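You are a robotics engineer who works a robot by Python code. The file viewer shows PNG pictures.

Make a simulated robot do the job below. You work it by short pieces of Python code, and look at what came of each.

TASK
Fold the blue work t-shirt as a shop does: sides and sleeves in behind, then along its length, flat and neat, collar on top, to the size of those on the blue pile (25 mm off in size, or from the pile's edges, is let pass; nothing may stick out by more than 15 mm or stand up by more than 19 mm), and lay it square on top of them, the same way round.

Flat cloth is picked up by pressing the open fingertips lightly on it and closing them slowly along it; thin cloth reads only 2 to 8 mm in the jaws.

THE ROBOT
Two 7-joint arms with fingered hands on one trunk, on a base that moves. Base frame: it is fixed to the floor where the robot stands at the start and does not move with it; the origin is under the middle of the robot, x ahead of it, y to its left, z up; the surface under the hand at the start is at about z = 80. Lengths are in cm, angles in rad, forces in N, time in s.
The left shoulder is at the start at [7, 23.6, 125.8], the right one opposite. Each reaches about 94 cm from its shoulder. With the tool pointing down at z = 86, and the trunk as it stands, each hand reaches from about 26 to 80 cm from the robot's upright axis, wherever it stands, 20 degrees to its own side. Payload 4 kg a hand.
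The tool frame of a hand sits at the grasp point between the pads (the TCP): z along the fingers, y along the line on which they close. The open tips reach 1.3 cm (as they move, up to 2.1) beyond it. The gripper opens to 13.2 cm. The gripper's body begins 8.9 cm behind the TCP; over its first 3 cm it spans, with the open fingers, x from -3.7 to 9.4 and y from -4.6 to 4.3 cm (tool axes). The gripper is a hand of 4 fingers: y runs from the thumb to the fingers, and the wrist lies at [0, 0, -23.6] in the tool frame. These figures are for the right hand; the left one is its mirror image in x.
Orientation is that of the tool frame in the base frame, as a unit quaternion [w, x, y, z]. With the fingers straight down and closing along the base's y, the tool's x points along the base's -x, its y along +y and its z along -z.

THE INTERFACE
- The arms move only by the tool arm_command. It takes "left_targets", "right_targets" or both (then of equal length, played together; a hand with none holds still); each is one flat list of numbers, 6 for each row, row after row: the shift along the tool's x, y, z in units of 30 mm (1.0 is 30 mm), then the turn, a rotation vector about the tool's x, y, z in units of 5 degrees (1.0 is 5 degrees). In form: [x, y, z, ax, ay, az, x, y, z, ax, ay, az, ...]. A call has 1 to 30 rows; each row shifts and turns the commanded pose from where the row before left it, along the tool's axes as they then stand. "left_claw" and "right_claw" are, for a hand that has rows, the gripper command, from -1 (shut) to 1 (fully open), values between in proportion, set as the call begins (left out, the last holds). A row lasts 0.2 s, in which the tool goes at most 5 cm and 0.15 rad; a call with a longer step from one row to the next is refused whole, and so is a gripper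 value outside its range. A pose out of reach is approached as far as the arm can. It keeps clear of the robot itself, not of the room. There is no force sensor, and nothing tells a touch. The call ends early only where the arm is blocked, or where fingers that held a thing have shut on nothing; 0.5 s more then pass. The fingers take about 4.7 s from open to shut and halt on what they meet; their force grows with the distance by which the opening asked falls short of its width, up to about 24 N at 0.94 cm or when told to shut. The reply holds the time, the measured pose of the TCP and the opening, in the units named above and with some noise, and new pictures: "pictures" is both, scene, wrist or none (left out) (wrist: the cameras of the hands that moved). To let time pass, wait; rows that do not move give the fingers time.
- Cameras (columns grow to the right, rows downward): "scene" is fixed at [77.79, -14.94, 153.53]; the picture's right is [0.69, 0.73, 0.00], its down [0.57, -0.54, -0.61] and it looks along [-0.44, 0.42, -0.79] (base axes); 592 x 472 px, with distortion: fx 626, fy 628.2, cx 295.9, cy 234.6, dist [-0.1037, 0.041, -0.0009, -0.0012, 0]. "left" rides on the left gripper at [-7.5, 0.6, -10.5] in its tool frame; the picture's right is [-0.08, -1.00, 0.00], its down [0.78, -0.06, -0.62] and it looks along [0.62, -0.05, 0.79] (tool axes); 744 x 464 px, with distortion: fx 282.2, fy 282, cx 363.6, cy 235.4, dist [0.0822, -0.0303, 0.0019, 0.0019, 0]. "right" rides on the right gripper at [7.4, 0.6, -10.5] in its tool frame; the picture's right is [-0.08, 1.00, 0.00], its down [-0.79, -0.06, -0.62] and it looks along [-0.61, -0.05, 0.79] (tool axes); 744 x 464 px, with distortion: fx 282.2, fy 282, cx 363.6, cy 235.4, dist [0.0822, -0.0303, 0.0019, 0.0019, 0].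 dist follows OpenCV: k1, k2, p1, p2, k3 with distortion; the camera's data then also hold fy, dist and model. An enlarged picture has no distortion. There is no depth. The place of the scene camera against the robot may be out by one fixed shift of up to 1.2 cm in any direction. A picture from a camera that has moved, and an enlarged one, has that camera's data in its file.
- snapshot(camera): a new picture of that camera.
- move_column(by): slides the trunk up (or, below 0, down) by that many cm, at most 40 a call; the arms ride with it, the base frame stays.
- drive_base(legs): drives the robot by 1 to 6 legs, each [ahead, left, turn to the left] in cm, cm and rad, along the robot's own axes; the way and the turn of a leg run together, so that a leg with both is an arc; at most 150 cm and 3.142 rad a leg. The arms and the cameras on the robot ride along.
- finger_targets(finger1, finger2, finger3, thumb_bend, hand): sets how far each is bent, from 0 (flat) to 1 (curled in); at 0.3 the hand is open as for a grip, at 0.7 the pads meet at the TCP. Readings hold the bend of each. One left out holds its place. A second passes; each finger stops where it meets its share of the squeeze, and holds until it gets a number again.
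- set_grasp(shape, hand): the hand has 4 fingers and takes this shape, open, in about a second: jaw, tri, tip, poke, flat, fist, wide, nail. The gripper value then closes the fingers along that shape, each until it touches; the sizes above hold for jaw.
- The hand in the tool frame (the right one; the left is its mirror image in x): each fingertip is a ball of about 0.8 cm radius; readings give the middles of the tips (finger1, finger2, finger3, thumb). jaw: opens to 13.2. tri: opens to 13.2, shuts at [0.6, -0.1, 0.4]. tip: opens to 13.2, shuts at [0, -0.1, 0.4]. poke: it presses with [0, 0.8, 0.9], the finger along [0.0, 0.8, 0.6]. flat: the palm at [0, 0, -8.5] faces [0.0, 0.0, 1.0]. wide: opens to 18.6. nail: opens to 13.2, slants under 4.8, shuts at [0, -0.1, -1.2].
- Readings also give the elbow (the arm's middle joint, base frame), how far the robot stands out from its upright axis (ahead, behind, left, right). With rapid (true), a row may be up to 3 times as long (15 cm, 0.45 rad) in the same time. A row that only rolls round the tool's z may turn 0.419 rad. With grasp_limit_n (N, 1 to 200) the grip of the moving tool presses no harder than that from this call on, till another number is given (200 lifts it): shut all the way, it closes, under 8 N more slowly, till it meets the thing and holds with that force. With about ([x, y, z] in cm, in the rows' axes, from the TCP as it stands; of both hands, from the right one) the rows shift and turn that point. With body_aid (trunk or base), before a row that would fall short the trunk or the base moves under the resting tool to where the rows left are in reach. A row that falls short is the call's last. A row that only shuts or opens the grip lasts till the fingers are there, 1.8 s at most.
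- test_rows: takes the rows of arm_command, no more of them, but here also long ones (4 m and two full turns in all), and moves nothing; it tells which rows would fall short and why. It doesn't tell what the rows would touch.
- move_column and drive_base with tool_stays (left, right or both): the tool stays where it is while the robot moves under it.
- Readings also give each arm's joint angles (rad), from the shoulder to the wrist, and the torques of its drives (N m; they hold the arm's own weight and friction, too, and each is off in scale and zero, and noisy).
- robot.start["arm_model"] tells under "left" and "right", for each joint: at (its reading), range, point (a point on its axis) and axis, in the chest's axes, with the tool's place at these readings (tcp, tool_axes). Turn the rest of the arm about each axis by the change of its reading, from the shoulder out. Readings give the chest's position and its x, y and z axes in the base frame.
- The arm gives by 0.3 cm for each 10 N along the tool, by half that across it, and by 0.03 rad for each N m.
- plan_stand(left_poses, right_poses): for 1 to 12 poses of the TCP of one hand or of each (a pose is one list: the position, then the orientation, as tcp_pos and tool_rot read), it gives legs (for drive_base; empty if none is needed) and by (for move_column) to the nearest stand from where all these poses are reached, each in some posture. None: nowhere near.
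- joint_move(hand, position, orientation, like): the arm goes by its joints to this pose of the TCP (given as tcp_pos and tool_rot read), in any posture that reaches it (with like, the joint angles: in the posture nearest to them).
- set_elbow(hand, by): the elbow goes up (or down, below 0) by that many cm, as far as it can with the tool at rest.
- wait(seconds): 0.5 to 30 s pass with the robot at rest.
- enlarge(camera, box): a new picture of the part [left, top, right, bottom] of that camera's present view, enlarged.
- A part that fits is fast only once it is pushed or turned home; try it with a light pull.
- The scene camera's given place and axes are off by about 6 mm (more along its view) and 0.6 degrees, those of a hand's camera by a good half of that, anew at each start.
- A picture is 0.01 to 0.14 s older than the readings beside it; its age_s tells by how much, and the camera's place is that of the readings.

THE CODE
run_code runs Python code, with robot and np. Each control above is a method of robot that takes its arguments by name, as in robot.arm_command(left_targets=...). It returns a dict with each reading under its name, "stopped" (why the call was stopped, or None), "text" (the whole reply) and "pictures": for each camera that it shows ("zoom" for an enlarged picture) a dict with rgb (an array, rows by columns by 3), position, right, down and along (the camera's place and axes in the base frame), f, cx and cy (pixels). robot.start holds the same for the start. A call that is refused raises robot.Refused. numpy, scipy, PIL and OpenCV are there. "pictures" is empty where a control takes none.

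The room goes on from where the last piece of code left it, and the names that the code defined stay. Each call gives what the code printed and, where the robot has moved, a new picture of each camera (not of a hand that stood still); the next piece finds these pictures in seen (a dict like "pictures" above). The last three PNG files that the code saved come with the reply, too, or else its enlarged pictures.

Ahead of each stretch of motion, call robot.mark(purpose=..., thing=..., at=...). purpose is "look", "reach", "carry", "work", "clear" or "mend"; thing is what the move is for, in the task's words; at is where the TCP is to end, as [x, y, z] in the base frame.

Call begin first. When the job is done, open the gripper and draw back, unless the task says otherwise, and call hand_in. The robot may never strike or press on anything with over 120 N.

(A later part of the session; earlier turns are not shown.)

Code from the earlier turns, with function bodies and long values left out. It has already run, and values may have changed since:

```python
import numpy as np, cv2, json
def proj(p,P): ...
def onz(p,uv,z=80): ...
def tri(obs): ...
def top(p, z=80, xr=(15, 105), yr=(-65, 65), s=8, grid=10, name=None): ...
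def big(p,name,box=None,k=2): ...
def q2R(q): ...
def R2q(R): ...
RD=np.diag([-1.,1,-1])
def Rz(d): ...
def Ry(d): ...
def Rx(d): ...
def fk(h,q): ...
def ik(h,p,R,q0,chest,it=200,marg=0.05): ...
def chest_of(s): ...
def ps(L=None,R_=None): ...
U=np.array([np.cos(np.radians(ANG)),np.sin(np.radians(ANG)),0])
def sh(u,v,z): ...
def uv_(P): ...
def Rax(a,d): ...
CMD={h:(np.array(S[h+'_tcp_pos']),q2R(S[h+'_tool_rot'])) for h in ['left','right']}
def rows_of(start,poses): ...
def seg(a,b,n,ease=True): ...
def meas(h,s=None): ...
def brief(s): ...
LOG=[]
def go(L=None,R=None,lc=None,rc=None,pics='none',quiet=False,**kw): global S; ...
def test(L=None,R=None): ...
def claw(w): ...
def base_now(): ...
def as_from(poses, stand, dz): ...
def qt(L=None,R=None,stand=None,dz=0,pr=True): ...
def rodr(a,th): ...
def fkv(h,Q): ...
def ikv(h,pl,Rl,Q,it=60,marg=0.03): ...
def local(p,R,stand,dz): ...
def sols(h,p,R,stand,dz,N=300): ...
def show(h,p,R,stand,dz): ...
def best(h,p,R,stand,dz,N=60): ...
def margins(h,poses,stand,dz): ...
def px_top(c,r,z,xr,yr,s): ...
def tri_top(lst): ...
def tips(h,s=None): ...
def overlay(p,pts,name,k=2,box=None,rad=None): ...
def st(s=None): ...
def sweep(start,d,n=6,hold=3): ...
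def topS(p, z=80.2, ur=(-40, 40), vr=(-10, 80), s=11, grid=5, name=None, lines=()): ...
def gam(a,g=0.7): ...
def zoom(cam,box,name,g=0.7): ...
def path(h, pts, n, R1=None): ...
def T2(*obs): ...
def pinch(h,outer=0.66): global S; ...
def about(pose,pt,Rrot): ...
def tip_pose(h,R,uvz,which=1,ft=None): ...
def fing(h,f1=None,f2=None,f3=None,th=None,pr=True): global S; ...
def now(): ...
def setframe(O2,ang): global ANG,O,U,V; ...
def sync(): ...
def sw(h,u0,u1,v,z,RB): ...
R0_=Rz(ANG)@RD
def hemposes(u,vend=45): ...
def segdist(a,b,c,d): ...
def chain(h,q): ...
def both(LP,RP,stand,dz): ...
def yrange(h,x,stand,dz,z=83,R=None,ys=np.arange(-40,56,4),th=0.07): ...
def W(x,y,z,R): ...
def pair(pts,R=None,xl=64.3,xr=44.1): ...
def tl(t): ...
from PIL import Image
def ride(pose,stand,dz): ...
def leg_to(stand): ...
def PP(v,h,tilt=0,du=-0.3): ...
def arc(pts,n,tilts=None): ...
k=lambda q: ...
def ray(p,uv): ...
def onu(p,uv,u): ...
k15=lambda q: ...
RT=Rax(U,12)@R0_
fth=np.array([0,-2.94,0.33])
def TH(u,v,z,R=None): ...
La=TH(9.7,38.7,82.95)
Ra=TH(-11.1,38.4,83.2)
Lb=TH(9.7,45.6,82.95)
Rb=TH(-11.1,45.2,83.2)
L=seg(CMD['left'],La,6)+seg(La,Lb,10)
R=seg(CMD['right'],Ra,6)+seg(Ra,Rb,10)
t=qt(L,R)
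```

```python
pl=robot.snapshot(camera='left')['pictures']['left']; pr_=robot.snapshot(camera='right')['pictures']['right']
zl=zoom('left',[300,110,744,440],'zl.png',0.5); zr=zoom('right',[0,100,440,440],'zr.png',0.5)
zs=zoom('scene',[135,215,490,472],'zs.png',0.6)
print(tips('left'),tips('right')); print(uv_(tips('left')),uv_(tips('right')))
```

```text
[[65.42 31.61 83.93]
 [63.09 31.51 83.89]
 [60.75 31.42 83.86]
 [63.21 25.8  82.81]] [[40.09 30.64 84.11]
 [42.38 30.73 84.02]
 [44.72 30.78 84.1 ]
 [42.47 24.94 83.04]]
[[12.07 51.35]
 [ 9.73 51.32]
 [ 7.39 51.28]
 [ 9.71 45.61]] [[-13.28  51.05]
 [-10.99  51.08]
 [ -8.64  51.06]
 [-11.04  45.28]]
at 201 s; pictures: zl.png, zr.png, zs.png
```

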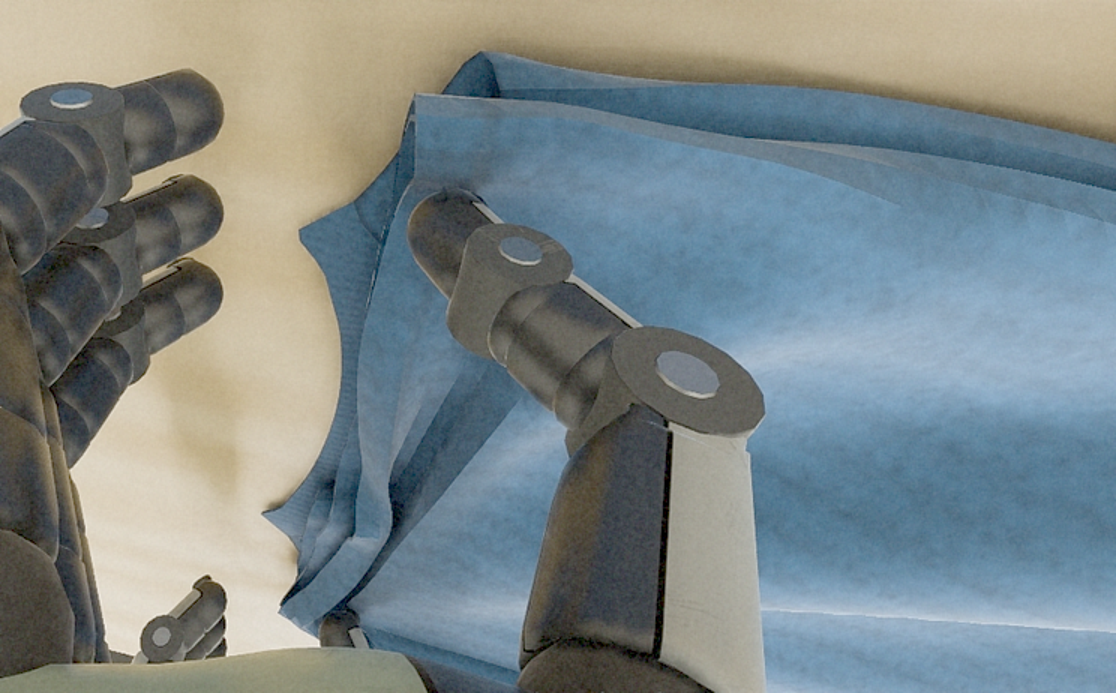

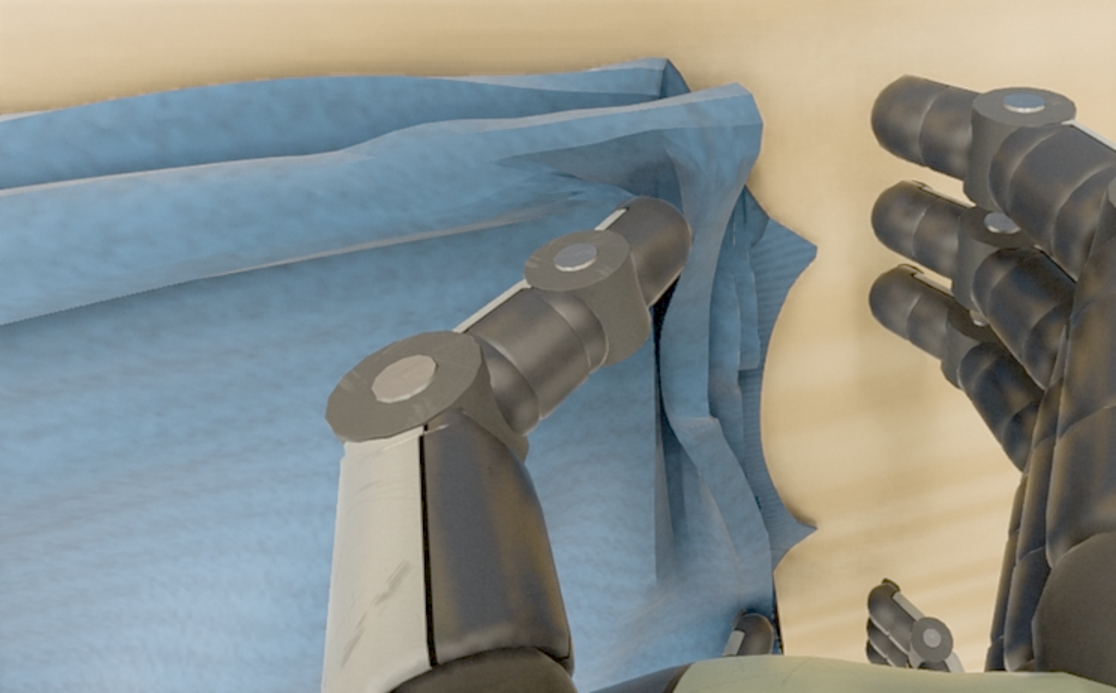

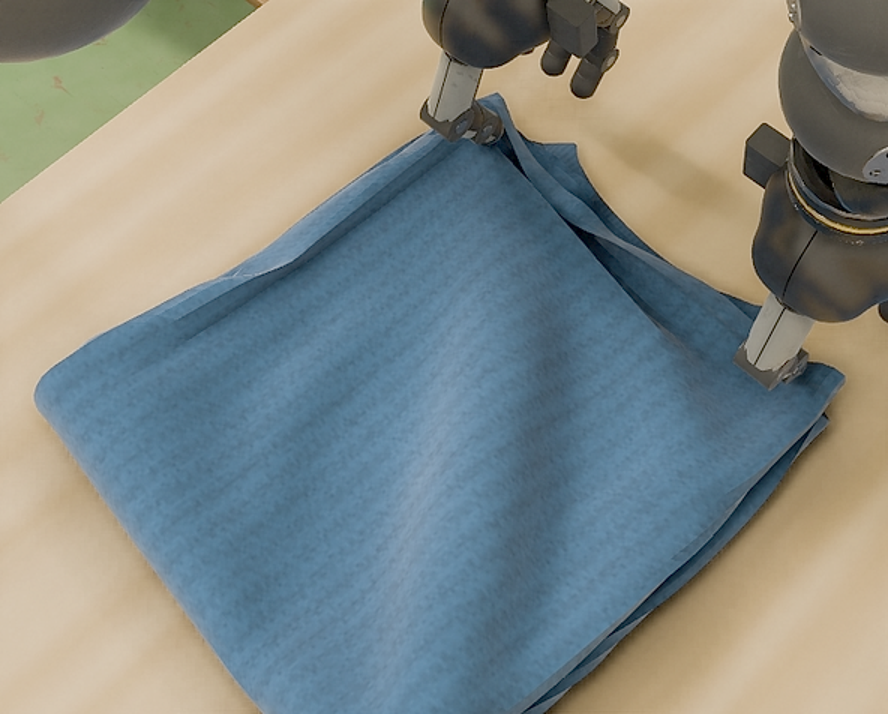

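```python
for nm,obs in [('far hem',[(zl,(415,95)),(zs,(843,372))]),('far sh',[(zl,(485,52)),(zs,(828,420))]),('near hem',[(zr,(742,85)),(zs,(497,94))]),
               ('near tip',[(zl,(263,513)),(zr,(817,248)),(zs,(577,145))]),('far tip',[(zl,(300,230)),(zr,(817,528))]),('near hem2',[(zr,(742,85)),(zl,(280,612))])]:
    X,e=T2(*obs); print(nm,np.round(X,2),e)
for z in (80.3,80.8): print('near sh',z,uv_(onz(zr,k15((665,58)),z)),'far sh',uv_(onz(zl,k15((485,52)),z)))
zl0,zr0,zs0=zl,zr,zs
zr=zoom('right',[270,115,410,400],'zr.png',0.5); zl=zoom('left',[330,120,520,430],'zl.png',0.5); zs=zoom('scene',[295,220,415,325],'zs.png',0.6)
```

```text
far hem [12.86 46.89 83.12] [0.02 0.02]
far sh [13.33 45.57 80.71] [0.23 0.23]
near hem [-13.35  48.5   80.92] [0.51 0.51]
near tip [-7.84 49.95 80.  ] [0.15 0.22 0.26]
far tip [ 7.35 49.19 80.16] [0.14 0.14]
near hem2 [-13.82  48.25  81.46] [0.24 0.24]
near sh 80.3 [[-14.3   46.46]] far sh [[12.98 45.58]]
near sh 80.8 [[-14.45  46.47]] far sh [[13.13 45.63]]
at 201 s; pictures: zr.png, zl.png, zs.png
```

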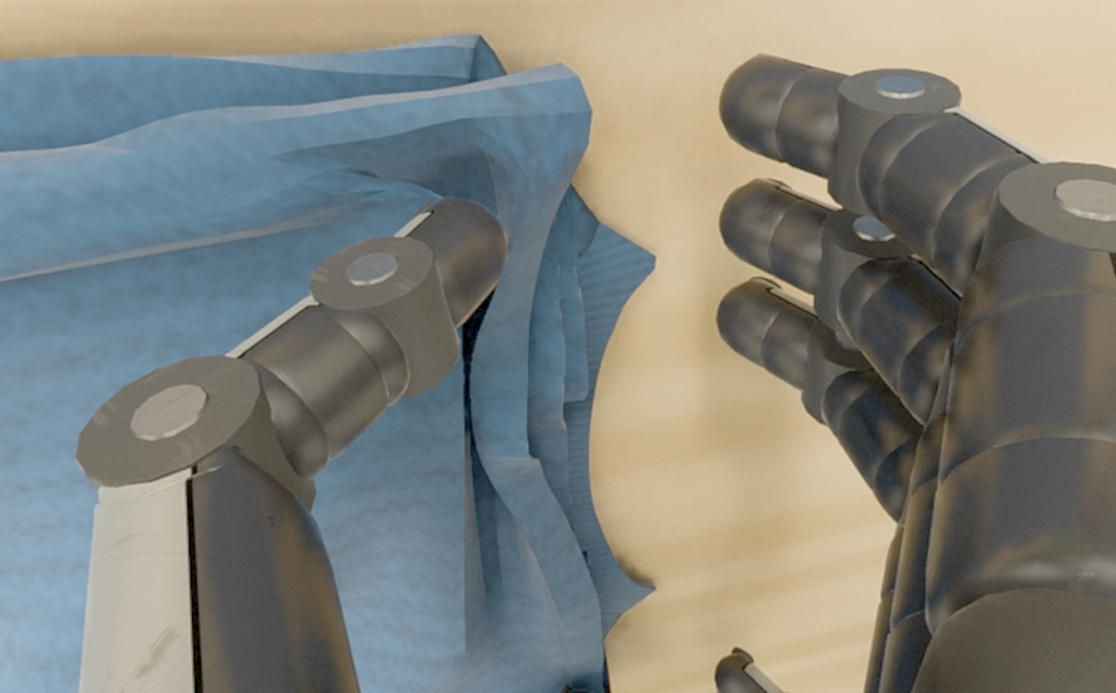

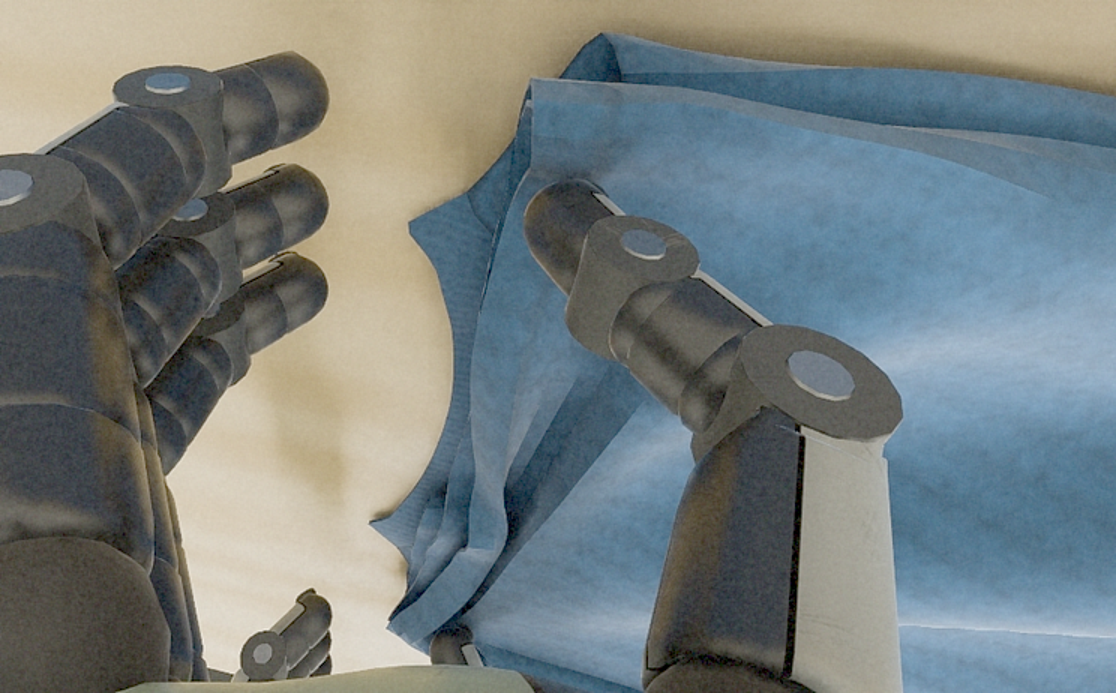

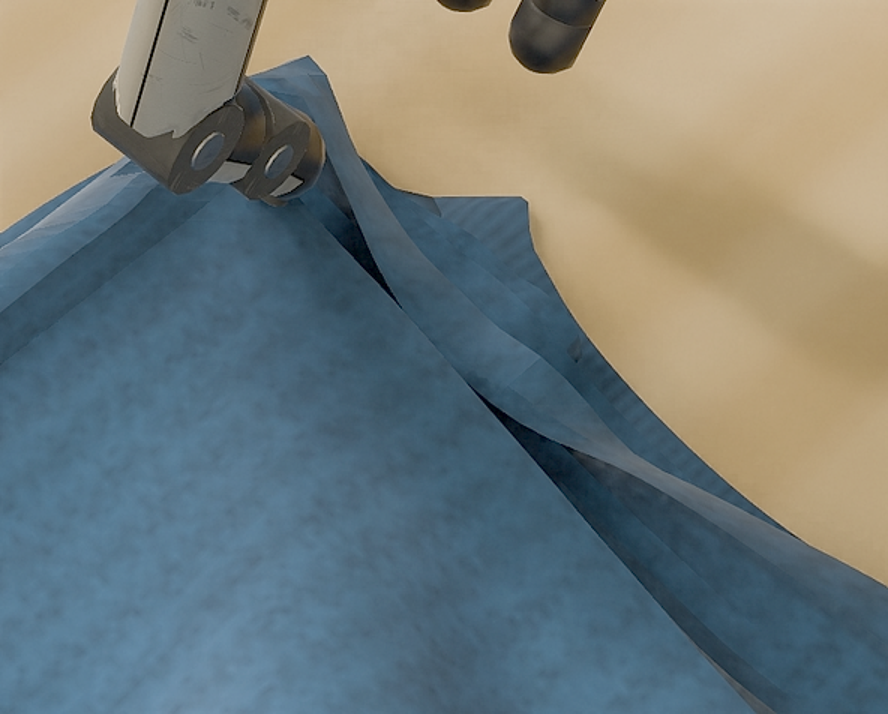

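```python
robot.mark(purpose='mend',thing='blue work t-shirt: draw the fold end straight',at=[float(x) for x in sh(9,18.5,82)])
L=path('left',[(9.7,46.5,87),(9.5,34,89.5),(9.0,19,87)],14,R0_); R=path('right',[(-11.1,46.0,87.2),(-11,35,89.5),(-10.5,21,87)],14,R0_)
t=qt(L,R)
if 'every row' in t:
    go(L,R,lc=claw(2.2),rc=claw(2.2))
    ps_=robot.snapshot(camera='scene')['pictures']['scene']
    pl=robot.snapshot(camera='left')['pictures']['left']; pr_=robot.snapshot(camera='right')['pictures']['right']
    topS(ps_,z=80.8,ur=(-25,25),vr=(0,60),s=16,name='cur_top.png')
    a=topS(pl,z=80.8,ur=(-20,20),vr=(5,52),s=16)
    b=topS(pr_,z=80.8,ur=(-20,20),vr=(5,52),s=16)
    Image.fromarray(np.hstack([a,b])).save('hem.png')
```

```text
(np.float64(9.63), np.float64(-4.01), np.float64(19.99622705006573)) 0 left hand would fall short: row 14 (row 14: the arm would meet the robot's body; short by 1.1 cm and 0.0 rad; the last pose is in reach with the trunk moved by -15.0 cm
at 201 s; pictures: scene
```

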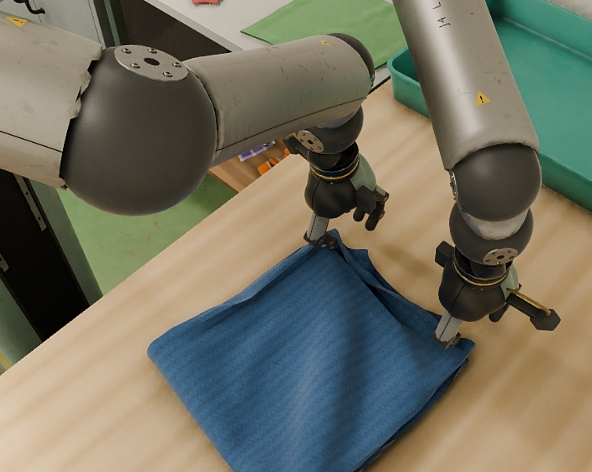

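```python
def ride_from(pose,stand,dz=0): return ride(pose,stand,dz)
La=(sh(9.7,46.5,88),RT); Ra=(sh(-11.1,46.0,88.2),RT)
def rotposes(C0,C1,a0,a1,r,z,n,zr=0.27):
    Ls=[];Rs=[]
    for i in range(1,n+1):
        t=i/n; t=0.5*t+0.5*(3*t*t-2*t**3); a=a0+(a1-a0)*t; C=np.array(C0)+(np.array(C1)-np.array(C0))*t
        d=Rz(a)[:,0]; R=Rz(a)@RD
        Ls.append((np.r_[C,z]+r*d,R)); Rs.append((np.r_[C,z+zr]-r*d,R))
    return Ls,Rs
for stand in [(7.5,0,4),(7.5,-1,0),(5,1,3.3),(2,3,3.3)]:
    print(stand)
    L0=ride(La,stand,0); R0r=ride(Ra,stand,0); print(L0[0],R0r[0])
    L=seg(L0,(sh(9,18.5,82),R0_),8)+seg((sh(9,18.5,82),R0_),(sh(9,13,82),R0_),3); R=seg(R0r,(sh(-10.5,21,82),R0_),8)+seg((sh(-10.5,21,82),R0_),(sh(-9.5,13,82),R0_),3)
    qt(L,R,stand,0)
    print(np.round(both(L[-4::3],R[-4::3],stand,13),2).T)
    Ls,Rs=rotposes((53.3,9),(37,9),1.5,93.3,9,82,16)
    qt(Ls,Rs,stand,0)
    print(np.round(both(Ls[::3],Rs[::3],stand,13),2).T)
```

```text
(7.5, 0, 4)
[67.44 14.76 88.  ] [47.17 19.48 88.2 ]
(7.5, 0, 4) 0 left hand would fall short: row 11 (row 11: joint 2 at its end (1 is at the shoulder); short by 1.4 cm and 0.0 rad; the last pose is in reach with the trunk moved by -10.
[[ 0.21  0.09]
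 [ 0.44  0.45]
 [12.21 13.76]]
(7.5, 0, 4) 0 every row is in reach
[[ 0.41  0.47  0.48  0.49  0.45  0.43]
 [ 0.35  0.4   0.41  0.4   0.41  0.41]
 [13.9  16.1  16.76 17.41 17.83 17.99]]
(7.5, -1, 0)
[68.32  9.54 88.  ] [48.44 15.67 88.2 ]
(7.5, -1, 0) 0 every row is in reach
[[ 0.35  0.14]
 [ 0.43  0.45]
 [13.58 12.57]]
(7.5, -1, 0) 0 every row is in reach
[[ 0.49  0.4   0.47  0.49  0.49  0.43]
 [ 0.31  0.33  0.37  0.41  0.38  0.4 ]
 [18.   16.71 17.02 17.57 17.88 18.  ]]
(5, 1, 3.3)
[65.11 15.03 88.  ] [44.91 20.   88.2 ]
(5, 1, 3.3) 0 left hand would fall short: row 8, 9, 10, 11 (row 8: the arm would meet the other arm; short by 0.5 cm and 0.017 rad; the last pose is in reach with the trunk moved by -1
[[ 0.15  0.  ]
 [ 0.43  0.47]
 [10.94 10.4 ]]
(5, 1, 3.3) 0 every row is in reach
[[ 0.44  0.43  0.49  0.46  0.45  0.45]
 [ 0.36  0.41  0.41  0.43  0.42  0.4 ]
 [12.99 16.01 16.76 17.62 17.92 18.  ]]
(2, 3, 3.3)
[62.11 17.03 88.  ] [41.91 22.   88.2 ]
(2, 3, 3.3) 0 left hand would fall short: row 5, 6, 7, 8, 9, 10, 11 (row 5: the arm would meet the other arm; short by 2.4 cm and 0.052 rad; no clear posture reaches the last pose from
[[-0.13 -1.  ]
 [ 0.46  0.47]
 [ 8.58 -1.  ]]
(2, 3, 3.3) 0 every row is in reach
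[[ 0.31  0.46  0.45  0.48  0.38  0.46]
 [ 0.42  0.44  0.42  0.45  0.43  0.42]
 [11.17 14.82 16.92 17.78 17.99 18.  ]]
at 201 s; pictures: scene
```

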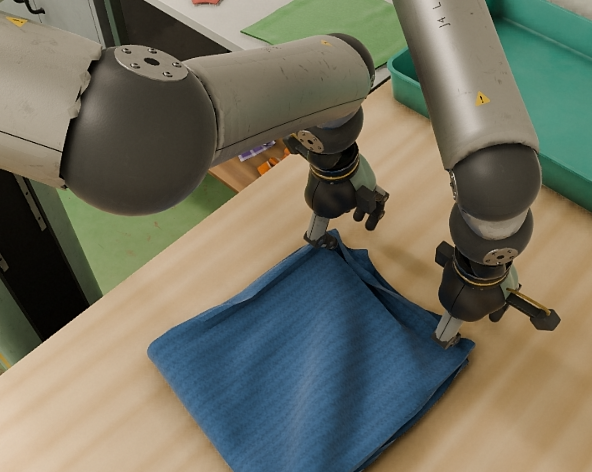

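```python
stand=(9,-3,0)
L0=ride(La,stand,0); R0r=ride(Ra,stand,0)
L=seg(L0,(sh(9,18.5,82),R0_),8)+seg((sh(9,18.5,82),R0_),(sh(9,13,82),R0_),3); R=seg(R0r,(sh(-10.5,21,82),R0_),8)+seg((sh(-10.5,21,82),R0_),(sh(-9.5,13,82),R0_),3)
t1=qt(L,R,stand,0); print(np.round(both(L[-4::3],R[-4::3],stand,13),2).T)
Ls,Rs=rotposes((53.3,9),(37,9),1.5,93.3,9,82,16); t2=qt(Ls,Rs,stand,0); print(np.round(both(Ls[::3],Rs[::3],stand,13),2).T)
if 'every row' in t1 and 'every row' in t2:
    robot.mark(purpose='mend',thing='blue work t-shirt: draw the fold end straight',at=[float(x) for x in sh(9,18.5,82)])
    go(seg(CMD['left'],La,4),seg(CMD['right'],Ra,4),quiet=True)
    S=robot.drive_base(legs=[leg_to(stand)]); LOG.append(S); sync(); brief(S)
    ps_=S['pictures']['scene']
    L=seg(CMD['left'],(sh(9,19,87),R0_),8); R=seg(CMD['right'],(sh(-10.5,21,87),R0_),8)
    t=qt(L,R)
    if 'every row' in t:
        go(L,R,lc=claw(2.2),rc=claw(2.2))
        ps_=robot.snapshot(camera='scene')['pictures']['scene']
        pl=robot.snapshot(camera='left')['pictures']['left']; pr_=robot.snapshot(camera='right')['pictures']['right']
        topS(ps_,z=80.8,ur=(-25,25),vr=(0,60),s=16,name='cur_top.png')
        a=topS(pl,z=80.8,ur=(-20,20),vr=(5,52),s=16)
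        b=topS(pr_,z=80.8,ur=(-20,20),vr=(5,52),s=16)
        Image.fromarray(np.hstack([a,b])).save('hem.png')
```

```text
(9, -3, 0) 0 every row is in reach
[[ 0.41  0.26]
 [ 0.39  0.44]
 [14.31 13.52]]
(9, -3, 0) 0 every row is in reach
[[ 0.49  0.48  0.5   0.48  0.48  0.4 ]
 [ 0.29  0.29  0.33  0.33  0.37  0.37]
 [18.   16.22 16.98 17.53 17.84 17.99]]
t 203.7 stopped None base [8.88, -2.79, 0.003] chest z 138.68
  left [69.79  7.66 87.98] err [0. 0. 0.] rot err [0. 0. 0.] w 4.01 bend [0.58, 0.58, 0.58, 0.58]
     q [1.477, 0.026, -2.19, 1.037, -1.121, 0.061, -2.375] tq [31.51, -1.27, 4.42, -1.44, -0.37, -0.13, 0.03] elb [50.61, 19.01, 133.59]
  right [50.04 13.76 88.09] err [0. 0. 0.] rot err [0. 0. 0.] w 3.91 bend [0.58, 0.58, 0.58, 0.58]
     q [1.321, -0.136, -1.937, 1.44, -1.004, -0.271, 1.864] tq [17.4, -4.81, 8.62, 2.45, 0.39, -0.07, 0.07] elb [48.8, -18.81, 129.22]
(np.float64(8.88), np.float64(-2.79), np.float64(0.17188733853924698)) 0 every row is in reach
t 206.4 stopped None base [8.89, -2.79, 0.003] chest z 138.73
  left [63.23 -0.82 86.96] err [ 0.03 -0.01 -0.04] rot err [ 0.3  0.2 -0.2] w 2.18 bend [0.63, 0.63, 0.63, 0.64]
     q [1.396, 0.084, -1.997, 1.208, -1.105, -0.016, -1.96] tq [29.48, -2.71, 5.66, 0.14, -0.04, 0.04, -0.03] elb [50.21, 20.7, 131.39]
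  right [43.68  0.56 87.01] err [ 0.03 -0.12  0.01] rot err [ 0.1 -0.2 -0.2] w 2.21 bend [0.63, 0.63, 0.63, 0.63]
     q [1.386, 0.007, -2.061, 1.773, -1.121, -0.284, 1.724] tq [16.82, -3.15, 8.02, 2.86, 0.13, -0.02, 0.04] elb [49.99, -23.9, 130.9]
at 206 s; pictures: scene, right, left, cur_top.png, hem.png
```

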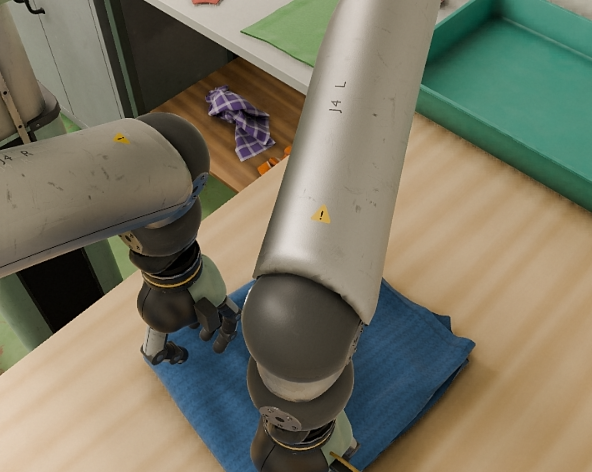

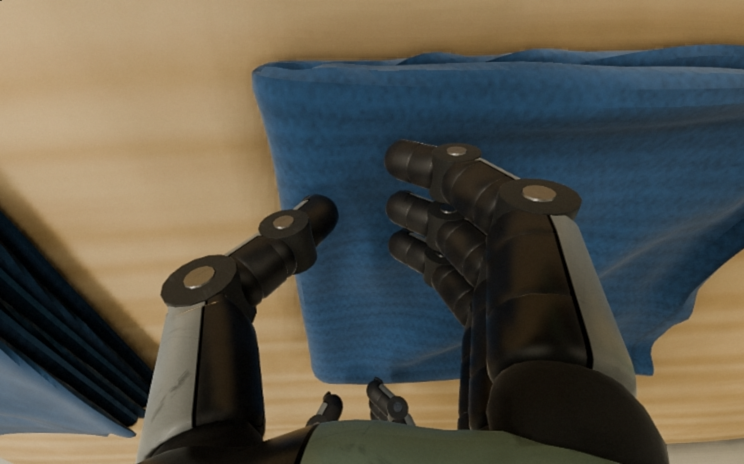

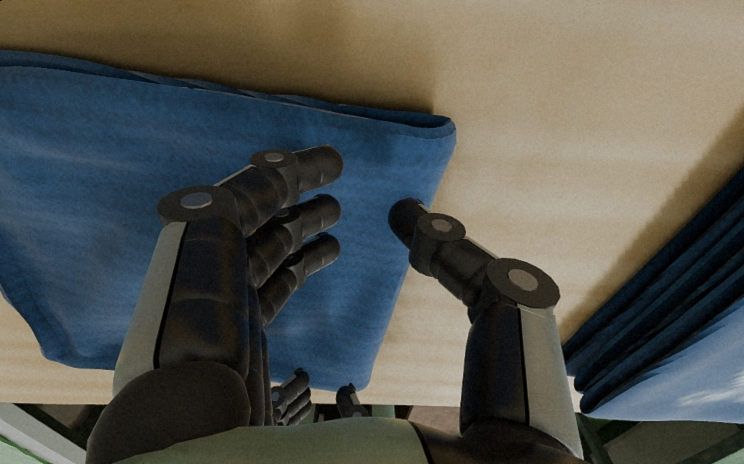

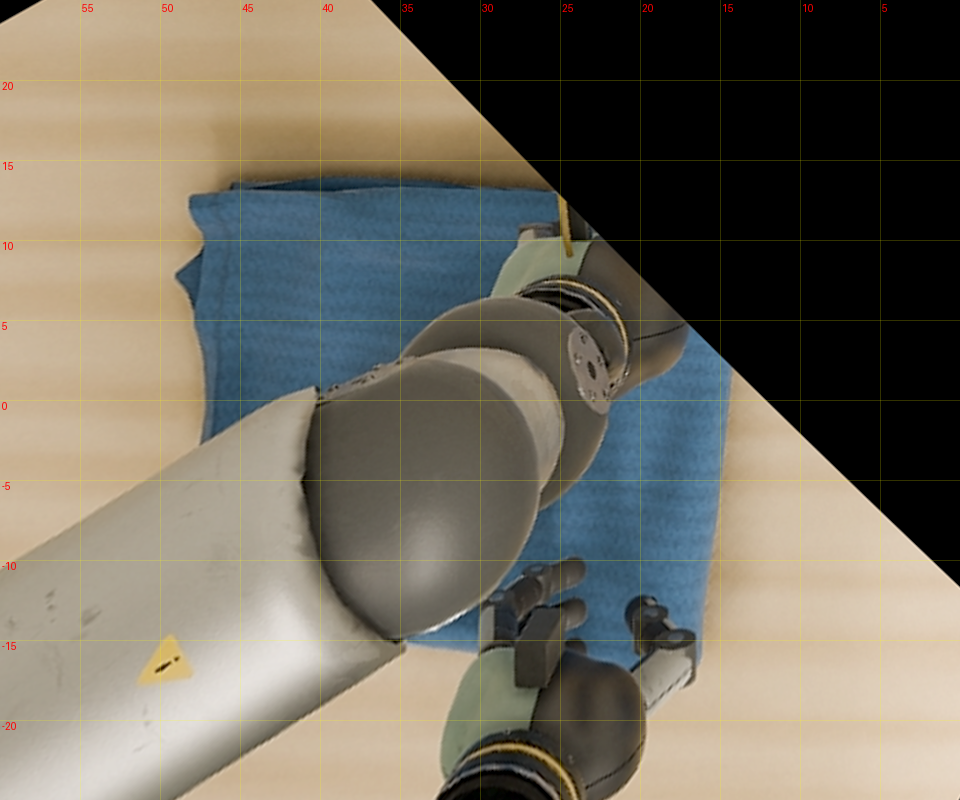

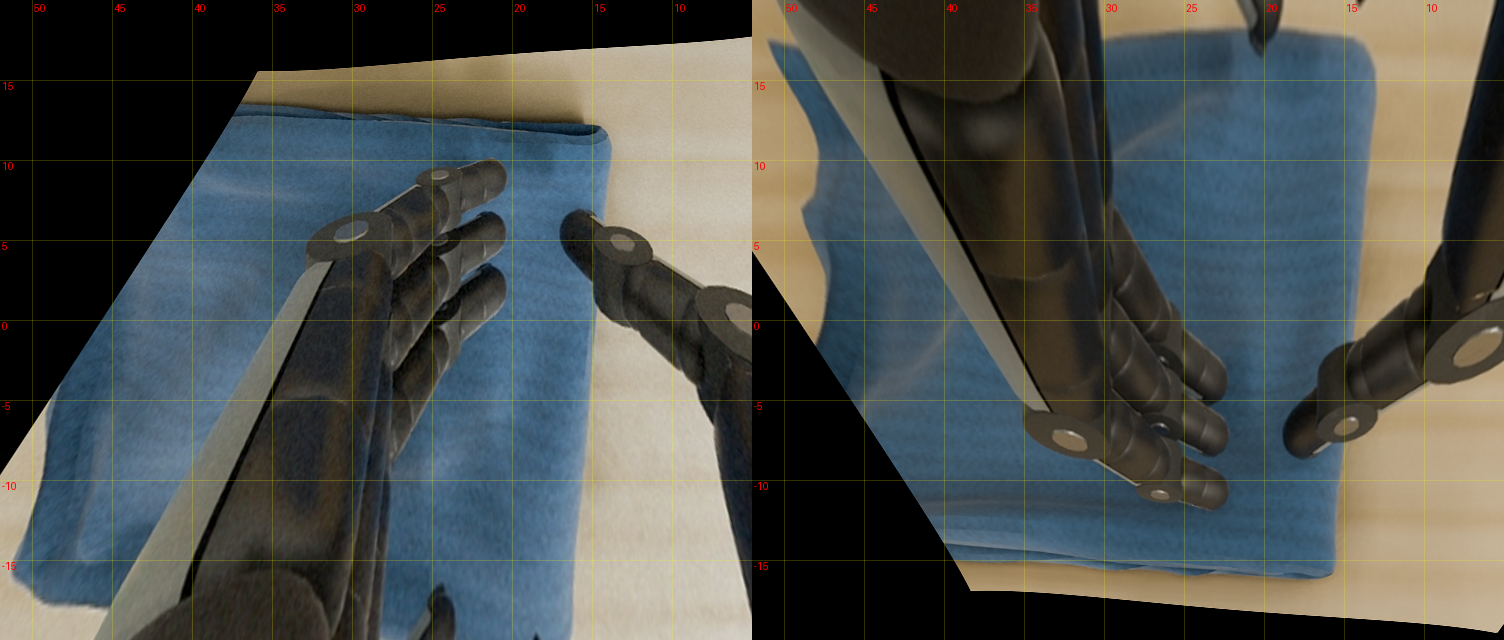

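```python
C0=sh(-1.25,31.6,0)[:2]; A0=-1.2
def padposes(C,a,zl_,zr_,r=9.5,tilt=1.5):
    d=Rz(a)[:,0]; R=Rax(d,tilt)@Rz(a)@RD
    return (np.r_[C,zl_]+r*d,R),(np.r_[C,zr_]-r*d,R)
Lh,Rh=padposes(C0,A0,85.5,85.7); Lc,Rc=padposes(C0,A0,82.1,82.35)
robot.mark(purpose='reach',thing='folded blue work t-shirt: to turn it collar toward the robot',at=[float(x) for x in Lc[0]])
L=seg(CMD['left'],Lh,18)+seg(Lh,Lc,7); R=seg(CMD['right'],Rh,18)+seg(Rh,Rc,7)
t=qt(L,R)
if 'every row' in t:
    go(L,R,lc=1,rc=1); st()
```

```text
(np.float64(8.89), np.float64(-2.79), np.float64(0.17188733853924698)) 0 every row is in reach
t 211.7 stopped None base [8.89, -2.79, 0.003] chest z 138.7
  left [62.23 11.35 82.25] err [0.11 0.03 0.15] rot err [-0.1 -0.2 -0.1] w 13.19 bend [0.3, 0.29, 0.3, 0.27]
     q [1.36, 0.335, -2.084, 1.335, -0.981, -0.087, -2.129] tq [27.04, -0.09, 4.97, 1.2, -0.06, -0.02, 0.0] elb [48.81, 29.52, 130.09]
  right [43.09 11.68 82.44] err [-0.03 -0.03  0.09] rot err [-0.2  0.  -0.1] w 13.19 bend [0.3, 0.3, 0.3, 0.27]
     q [1.21, -0.271, -2.032, 1.337, -1.119, -0.262, 1.649] tq [15.07, -6.66, 7.39, 2.86, 0.07, 0.01, 0.06] elb [46.3, -14.41, 125.9]
left cmd z 82.10 z 82.25 tips z [81.9  81.82 81.84 81.71] ft [ 7.41  0.54  7.41  0.61  7.45  0.58 -7.55  0.36] w 13.19 tq [27.04, -0.09, 4.97, 1.2, -0.06, -0.02, 0.0]
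right cmd z 82.35 z 82.44 tips z [82.06 82.12 82.12 81.9 ] ft [ 7.37  0.54  7.4   0.48  7.41  0.48 -7.64  0.37] w 13.19 tq [15.07, -6.66, 7.39, 2.86, 0.07, 0.01, 0.06]
at 212 s; pictures: scene, right, left
```

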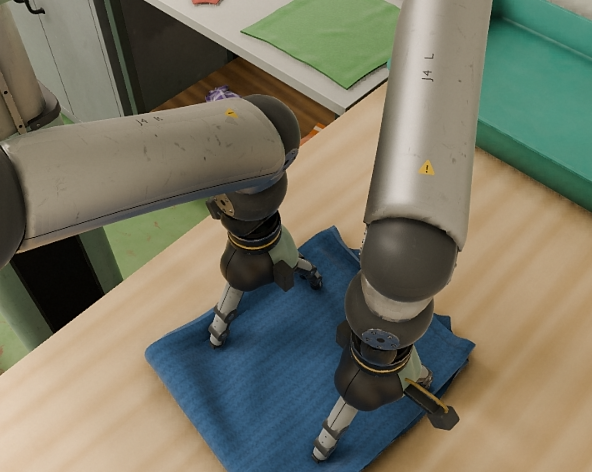

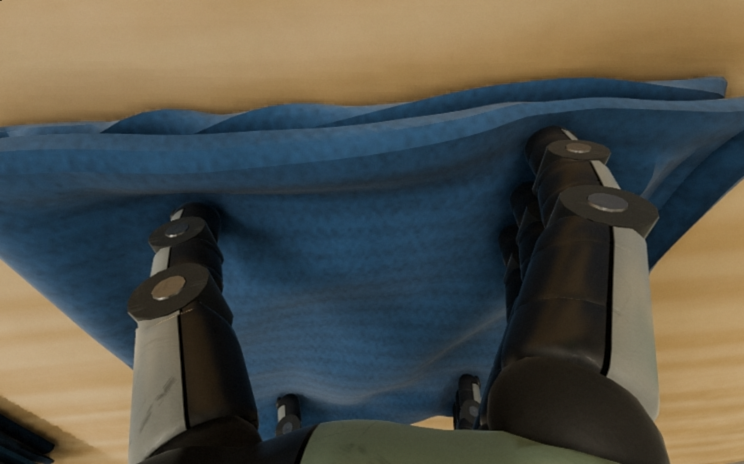

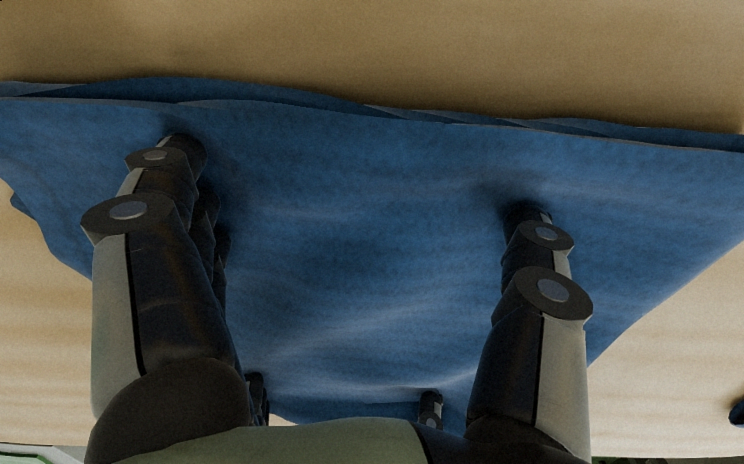

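```python
print(now(), S['time_s'], CMD['left'][0], CMD['right'][0])
C1=np.array([43.0,9.5]); A1=93.3; ZL,ZR=81.95,82.15
def turn(t0,t1,n,zl_=None,zr_=None):
    Ls=[];Rs=[]
    for i in range(1,n+1):
        s=i/n; s=0.5*s+0.5*(3*s*s-2*s**3); t=t0+(t1-t0)*s
        l,r=padposes(C0+(C1-C0)*t,A0+(A1-A0)*t,zl_ or ZL,zr_ or ZR); Ls.append(l); Rs.append(r)
    return Ls,Rs
l0,r0=padposes(C0,A0,ZL,ZR)
La_,Ra_=turn(0,1,24); t=qt([l0]+La_,[r0]+Ra_)
if 'every row' in t and S['time_s']<212.5:
    robot.mark(purpose='work',thing='folded blue work t-shirt: turn it on the table, collar toward the robot',at=[float(x) for x in La_[-1][0]])
    L,R=turn(0,0.33,12)
    go([l0]+L,[r0]+R); st()
    ps_=robot.snapshot(camera='scene')['pictures']['scene']
    top(ps_,z=80.8,xr=(20,80),yr=(-20,40),s=14,grid=5,name='cur_top.png')
```

```text
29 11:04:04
None 211.7 [62.12 11.32 82.1 ] [43.12 11.71 82.35]
(np.float64(8.89), np.float64(-2.79), np.float64(0.17188733853924698)) 0 every row is in reach
t 215.0 stopped None base [8.89, -2.79, 0.003] chest z 138.68
  left [57.76 15.63 82.11] err [0.08 0.03 0.16] rot err [-0.4 -0.  -0.2] w 13.18 bend [0.3, 0.3, 0.3, 0.29]
     q [1.293, 0.527, -1.983, 1.518, -1.026, -0.213, -1.637] tq [24.58, 0.91, 4.53, 1.65, -0.78, 0.12, 0.03] elb [46.11, 35.6, 128.9]
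  right [41.14  6.15 82.32] err [-0.08  0.05  0.17] rot err [-0.4 -0.1 -0.2] w 13.14 bend [0.31, 0.3, 0.3, 0.27]
     q [1.265, -0.152, -2.103, 1.566, -1.066, -0.295, 1.199] tq [14.77, -3.57, 6.39, 2.92, -0.12, -0.01, -0.07] elb [48.01, -18.49, 126.99]
left cmd z 81.95 z 82.11 tips z [81.71 81.71 81.68 81.6 ] ft [ 7.41  0.54  7.37  0.54  7.45  0.58 -7.55  0.36] w 13.18 tq [24.58, 0.91, 4.53, 1.65, -0.78, 0.12, 0.03]
right cmd z 82.15 z 82.32 tips z [81.99 81.98 81.92 81.81] ft [ 7.32  0.47  7.4   0.48  7.47  0.54 -7.64  0.37] w 13.14 tq [14.77, -3.57, 6.39, 2.92, -0.12, -0.01, -0.07]
at 215 s; pictures: scene, right, left, cur_top.png
```

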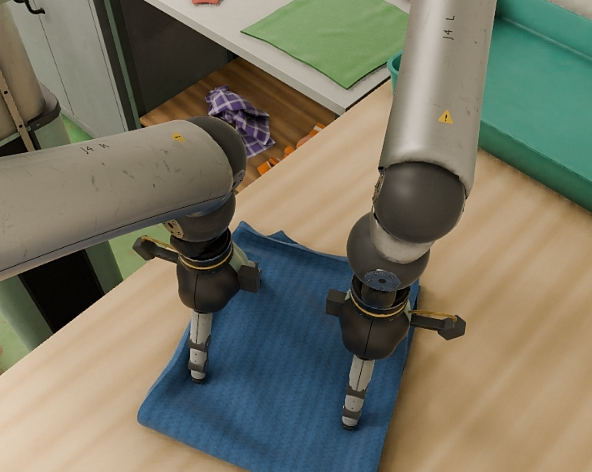

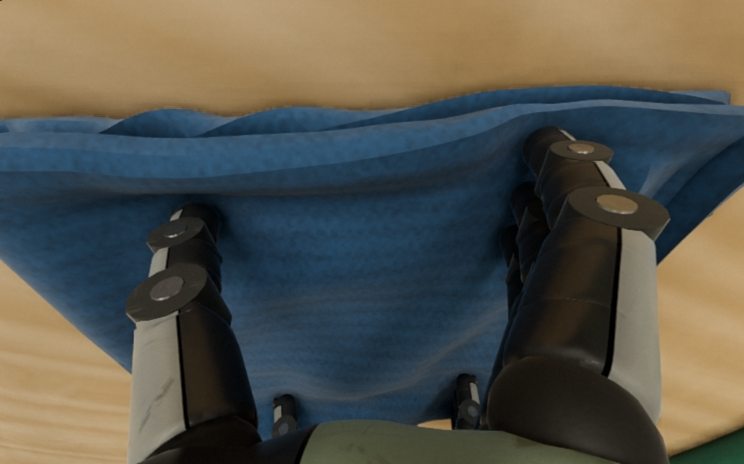

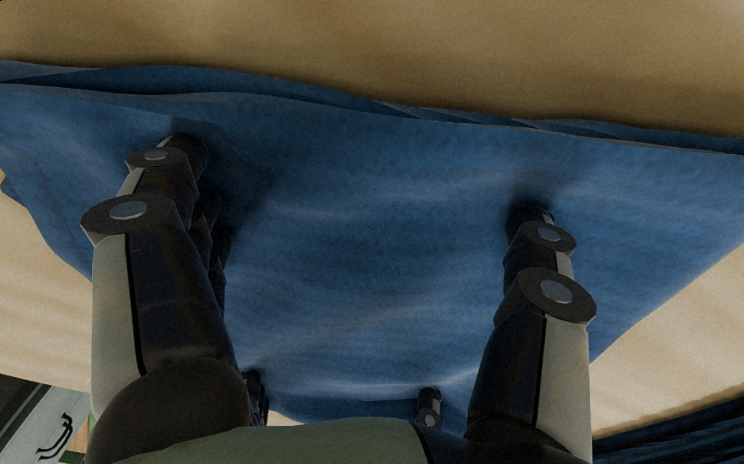

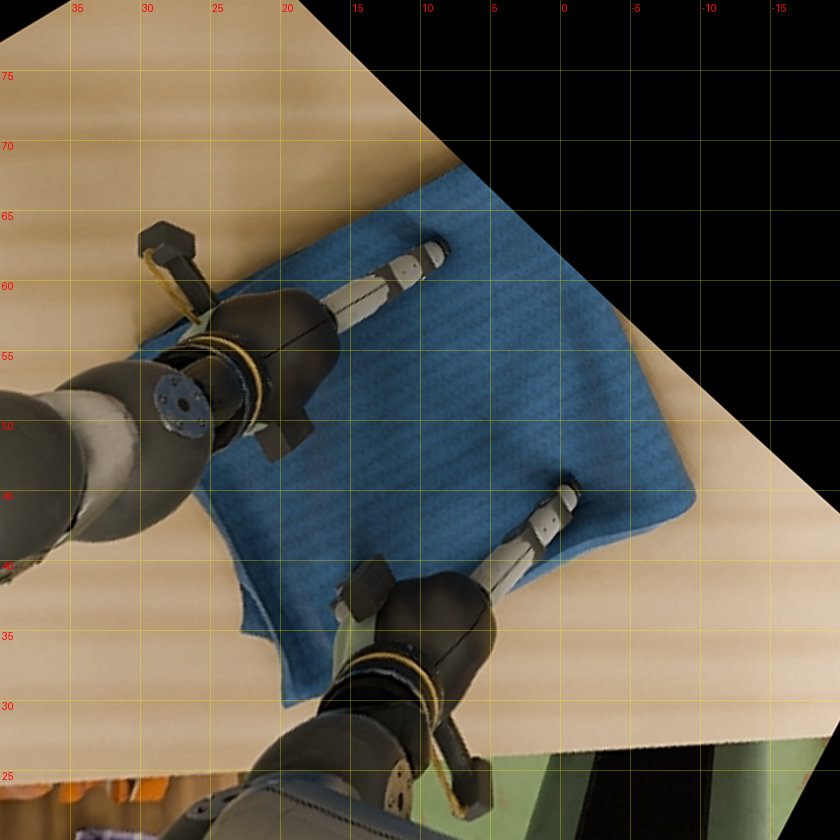

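```python
L,R=turn(0.33,1,22)
go(L,R); st()
ps_=robot.snapshot(camera='scene')['pictures']['scene']
top(ps_,z=80.3,xr=(15,70),yr=(-20,40),s=16,grid=5,name='cur_top.png')
```

```text
t 220.3 stopped None base [8.89, -2.79, 0.003] chest z 138.6
  left [42.51 19.04 82.1 ] err [0.06 0.06 0.15] rot err [ 0.2 -0.2 -0.1] w 13.12 bend [0.3, 0.3, 0.3, 0.27]
     q [1.094, 0.829, -1.885, 1.986, -1.068, -0.536, -0.447] tq [16.12, 3.79, 3.69, 5.7, -0.41, 0.36, 0.04] elb [38.5, 44.29, 125.99]
  right [43.56  0.02 82.33] err [0.01 0.   0.18] rot err [ 0.1 -0.4 -0.5] w 13.16 bend [0.3, 0.3, 0.3, 0.29]
     q [1.391, -0.054, -2.231, 1.679, -0.935, -0.229, 0.093] tq [15.47, -3.67, 6.86, 2.38, 0.26, 0.07, -0.11] elb [49.79, -22.1, 130.5]
left cmd z 81.95 z 82.10 tips z [81.74 81.73 81.68 81.55] ft [ 7.41  0.54  7.37  0.54  7.45  0.58 -7.54  0.38] w 13.12 tq [16.12, 3.79, 3.69, 5.7, -0.41, 0.36, 0.04]
right cmd z 82.15 z 82.33 tips z [81.82 81.99 82.   81.82] ft [ 7.47  0.64  7.4   0.48  7.39  0.47 -7.64  0.37] w 13.16 tq [15.47, -3.67, 6.86, 2.38, 0.26, 0.07, -0.11]
at 221 s; pictures: scene, right, left, cur_top.png
```

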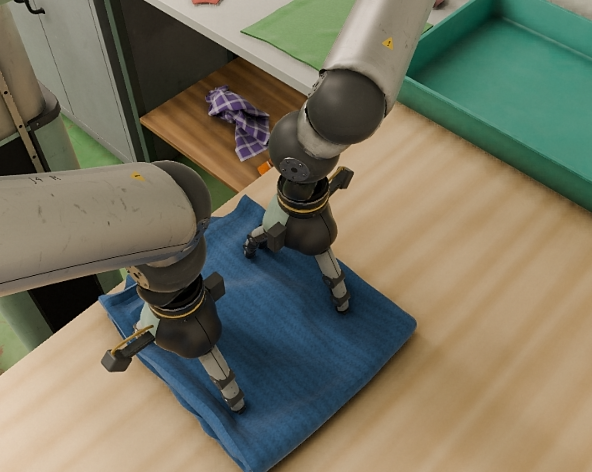

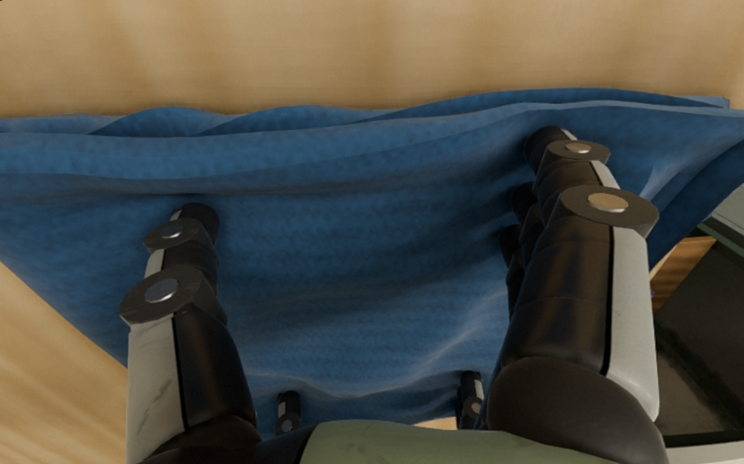

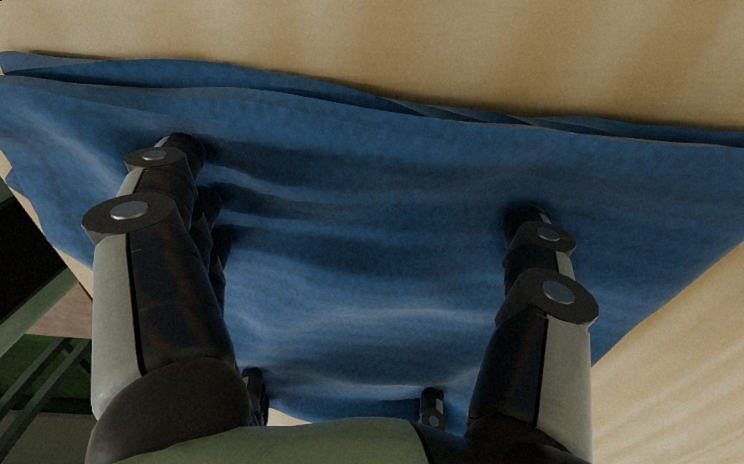

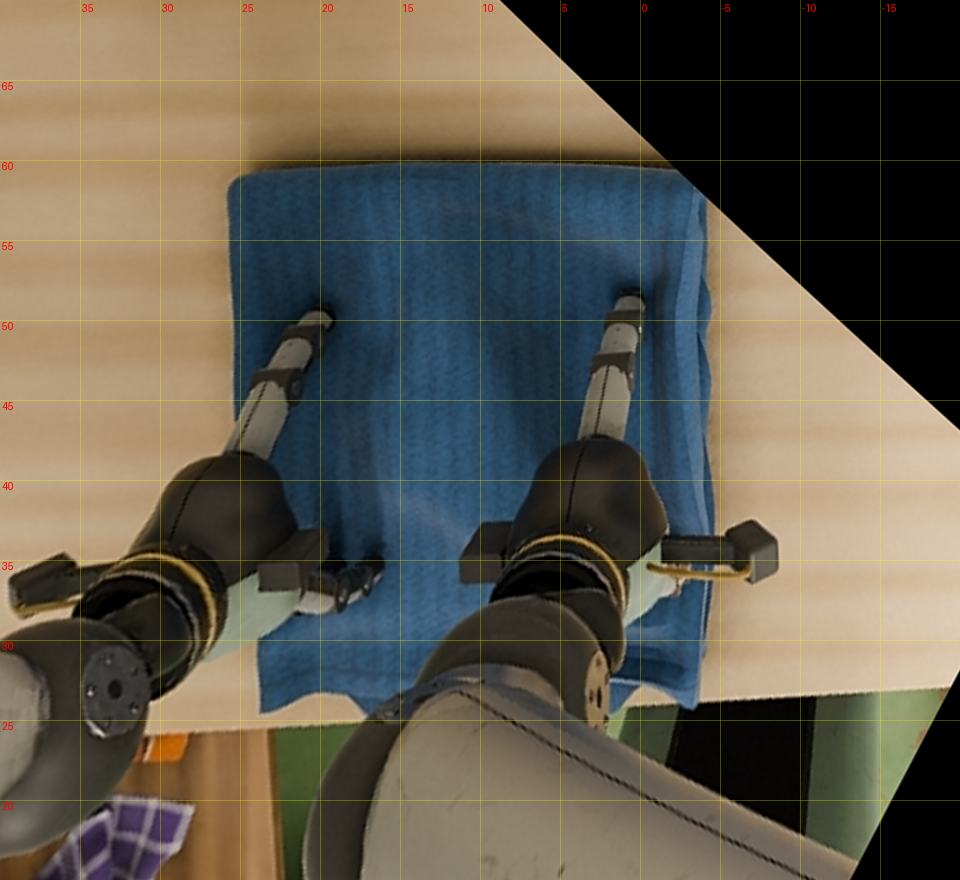

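```python
pl=robot.snapshot(camera='left')['pictures']['left']; pr_=robot.snapshot(camera='right')['pictures']['right']
zl=zoom('left',[0,20,240,330],'zl.png',0.5); zr=zoom('right',[520,50,744,330],'zr.png',0.5); zs=zoom('scene',[70,170,300,370],'zs.png',0.6)
print(onz(pr_,[(727,100)],80.6),onz(pl,[(2,52)],80.6))
print(onz(ps_,[(30,352),(90,305),(230,200),(280,163)],80))
```

```text
[[29.22 -4.07 80.6 ]] [[28.84 23.45 80.6 ]]
[[ 26.58 -14.76  80.  ]
 [ 25.88  -4.9   80.  ]
 [ 24.58  21.39  80.  ]
 [ 24.08  32.39  80.  ]]
at 221 s; pictures: zl.png, zr.png, zs.png
```

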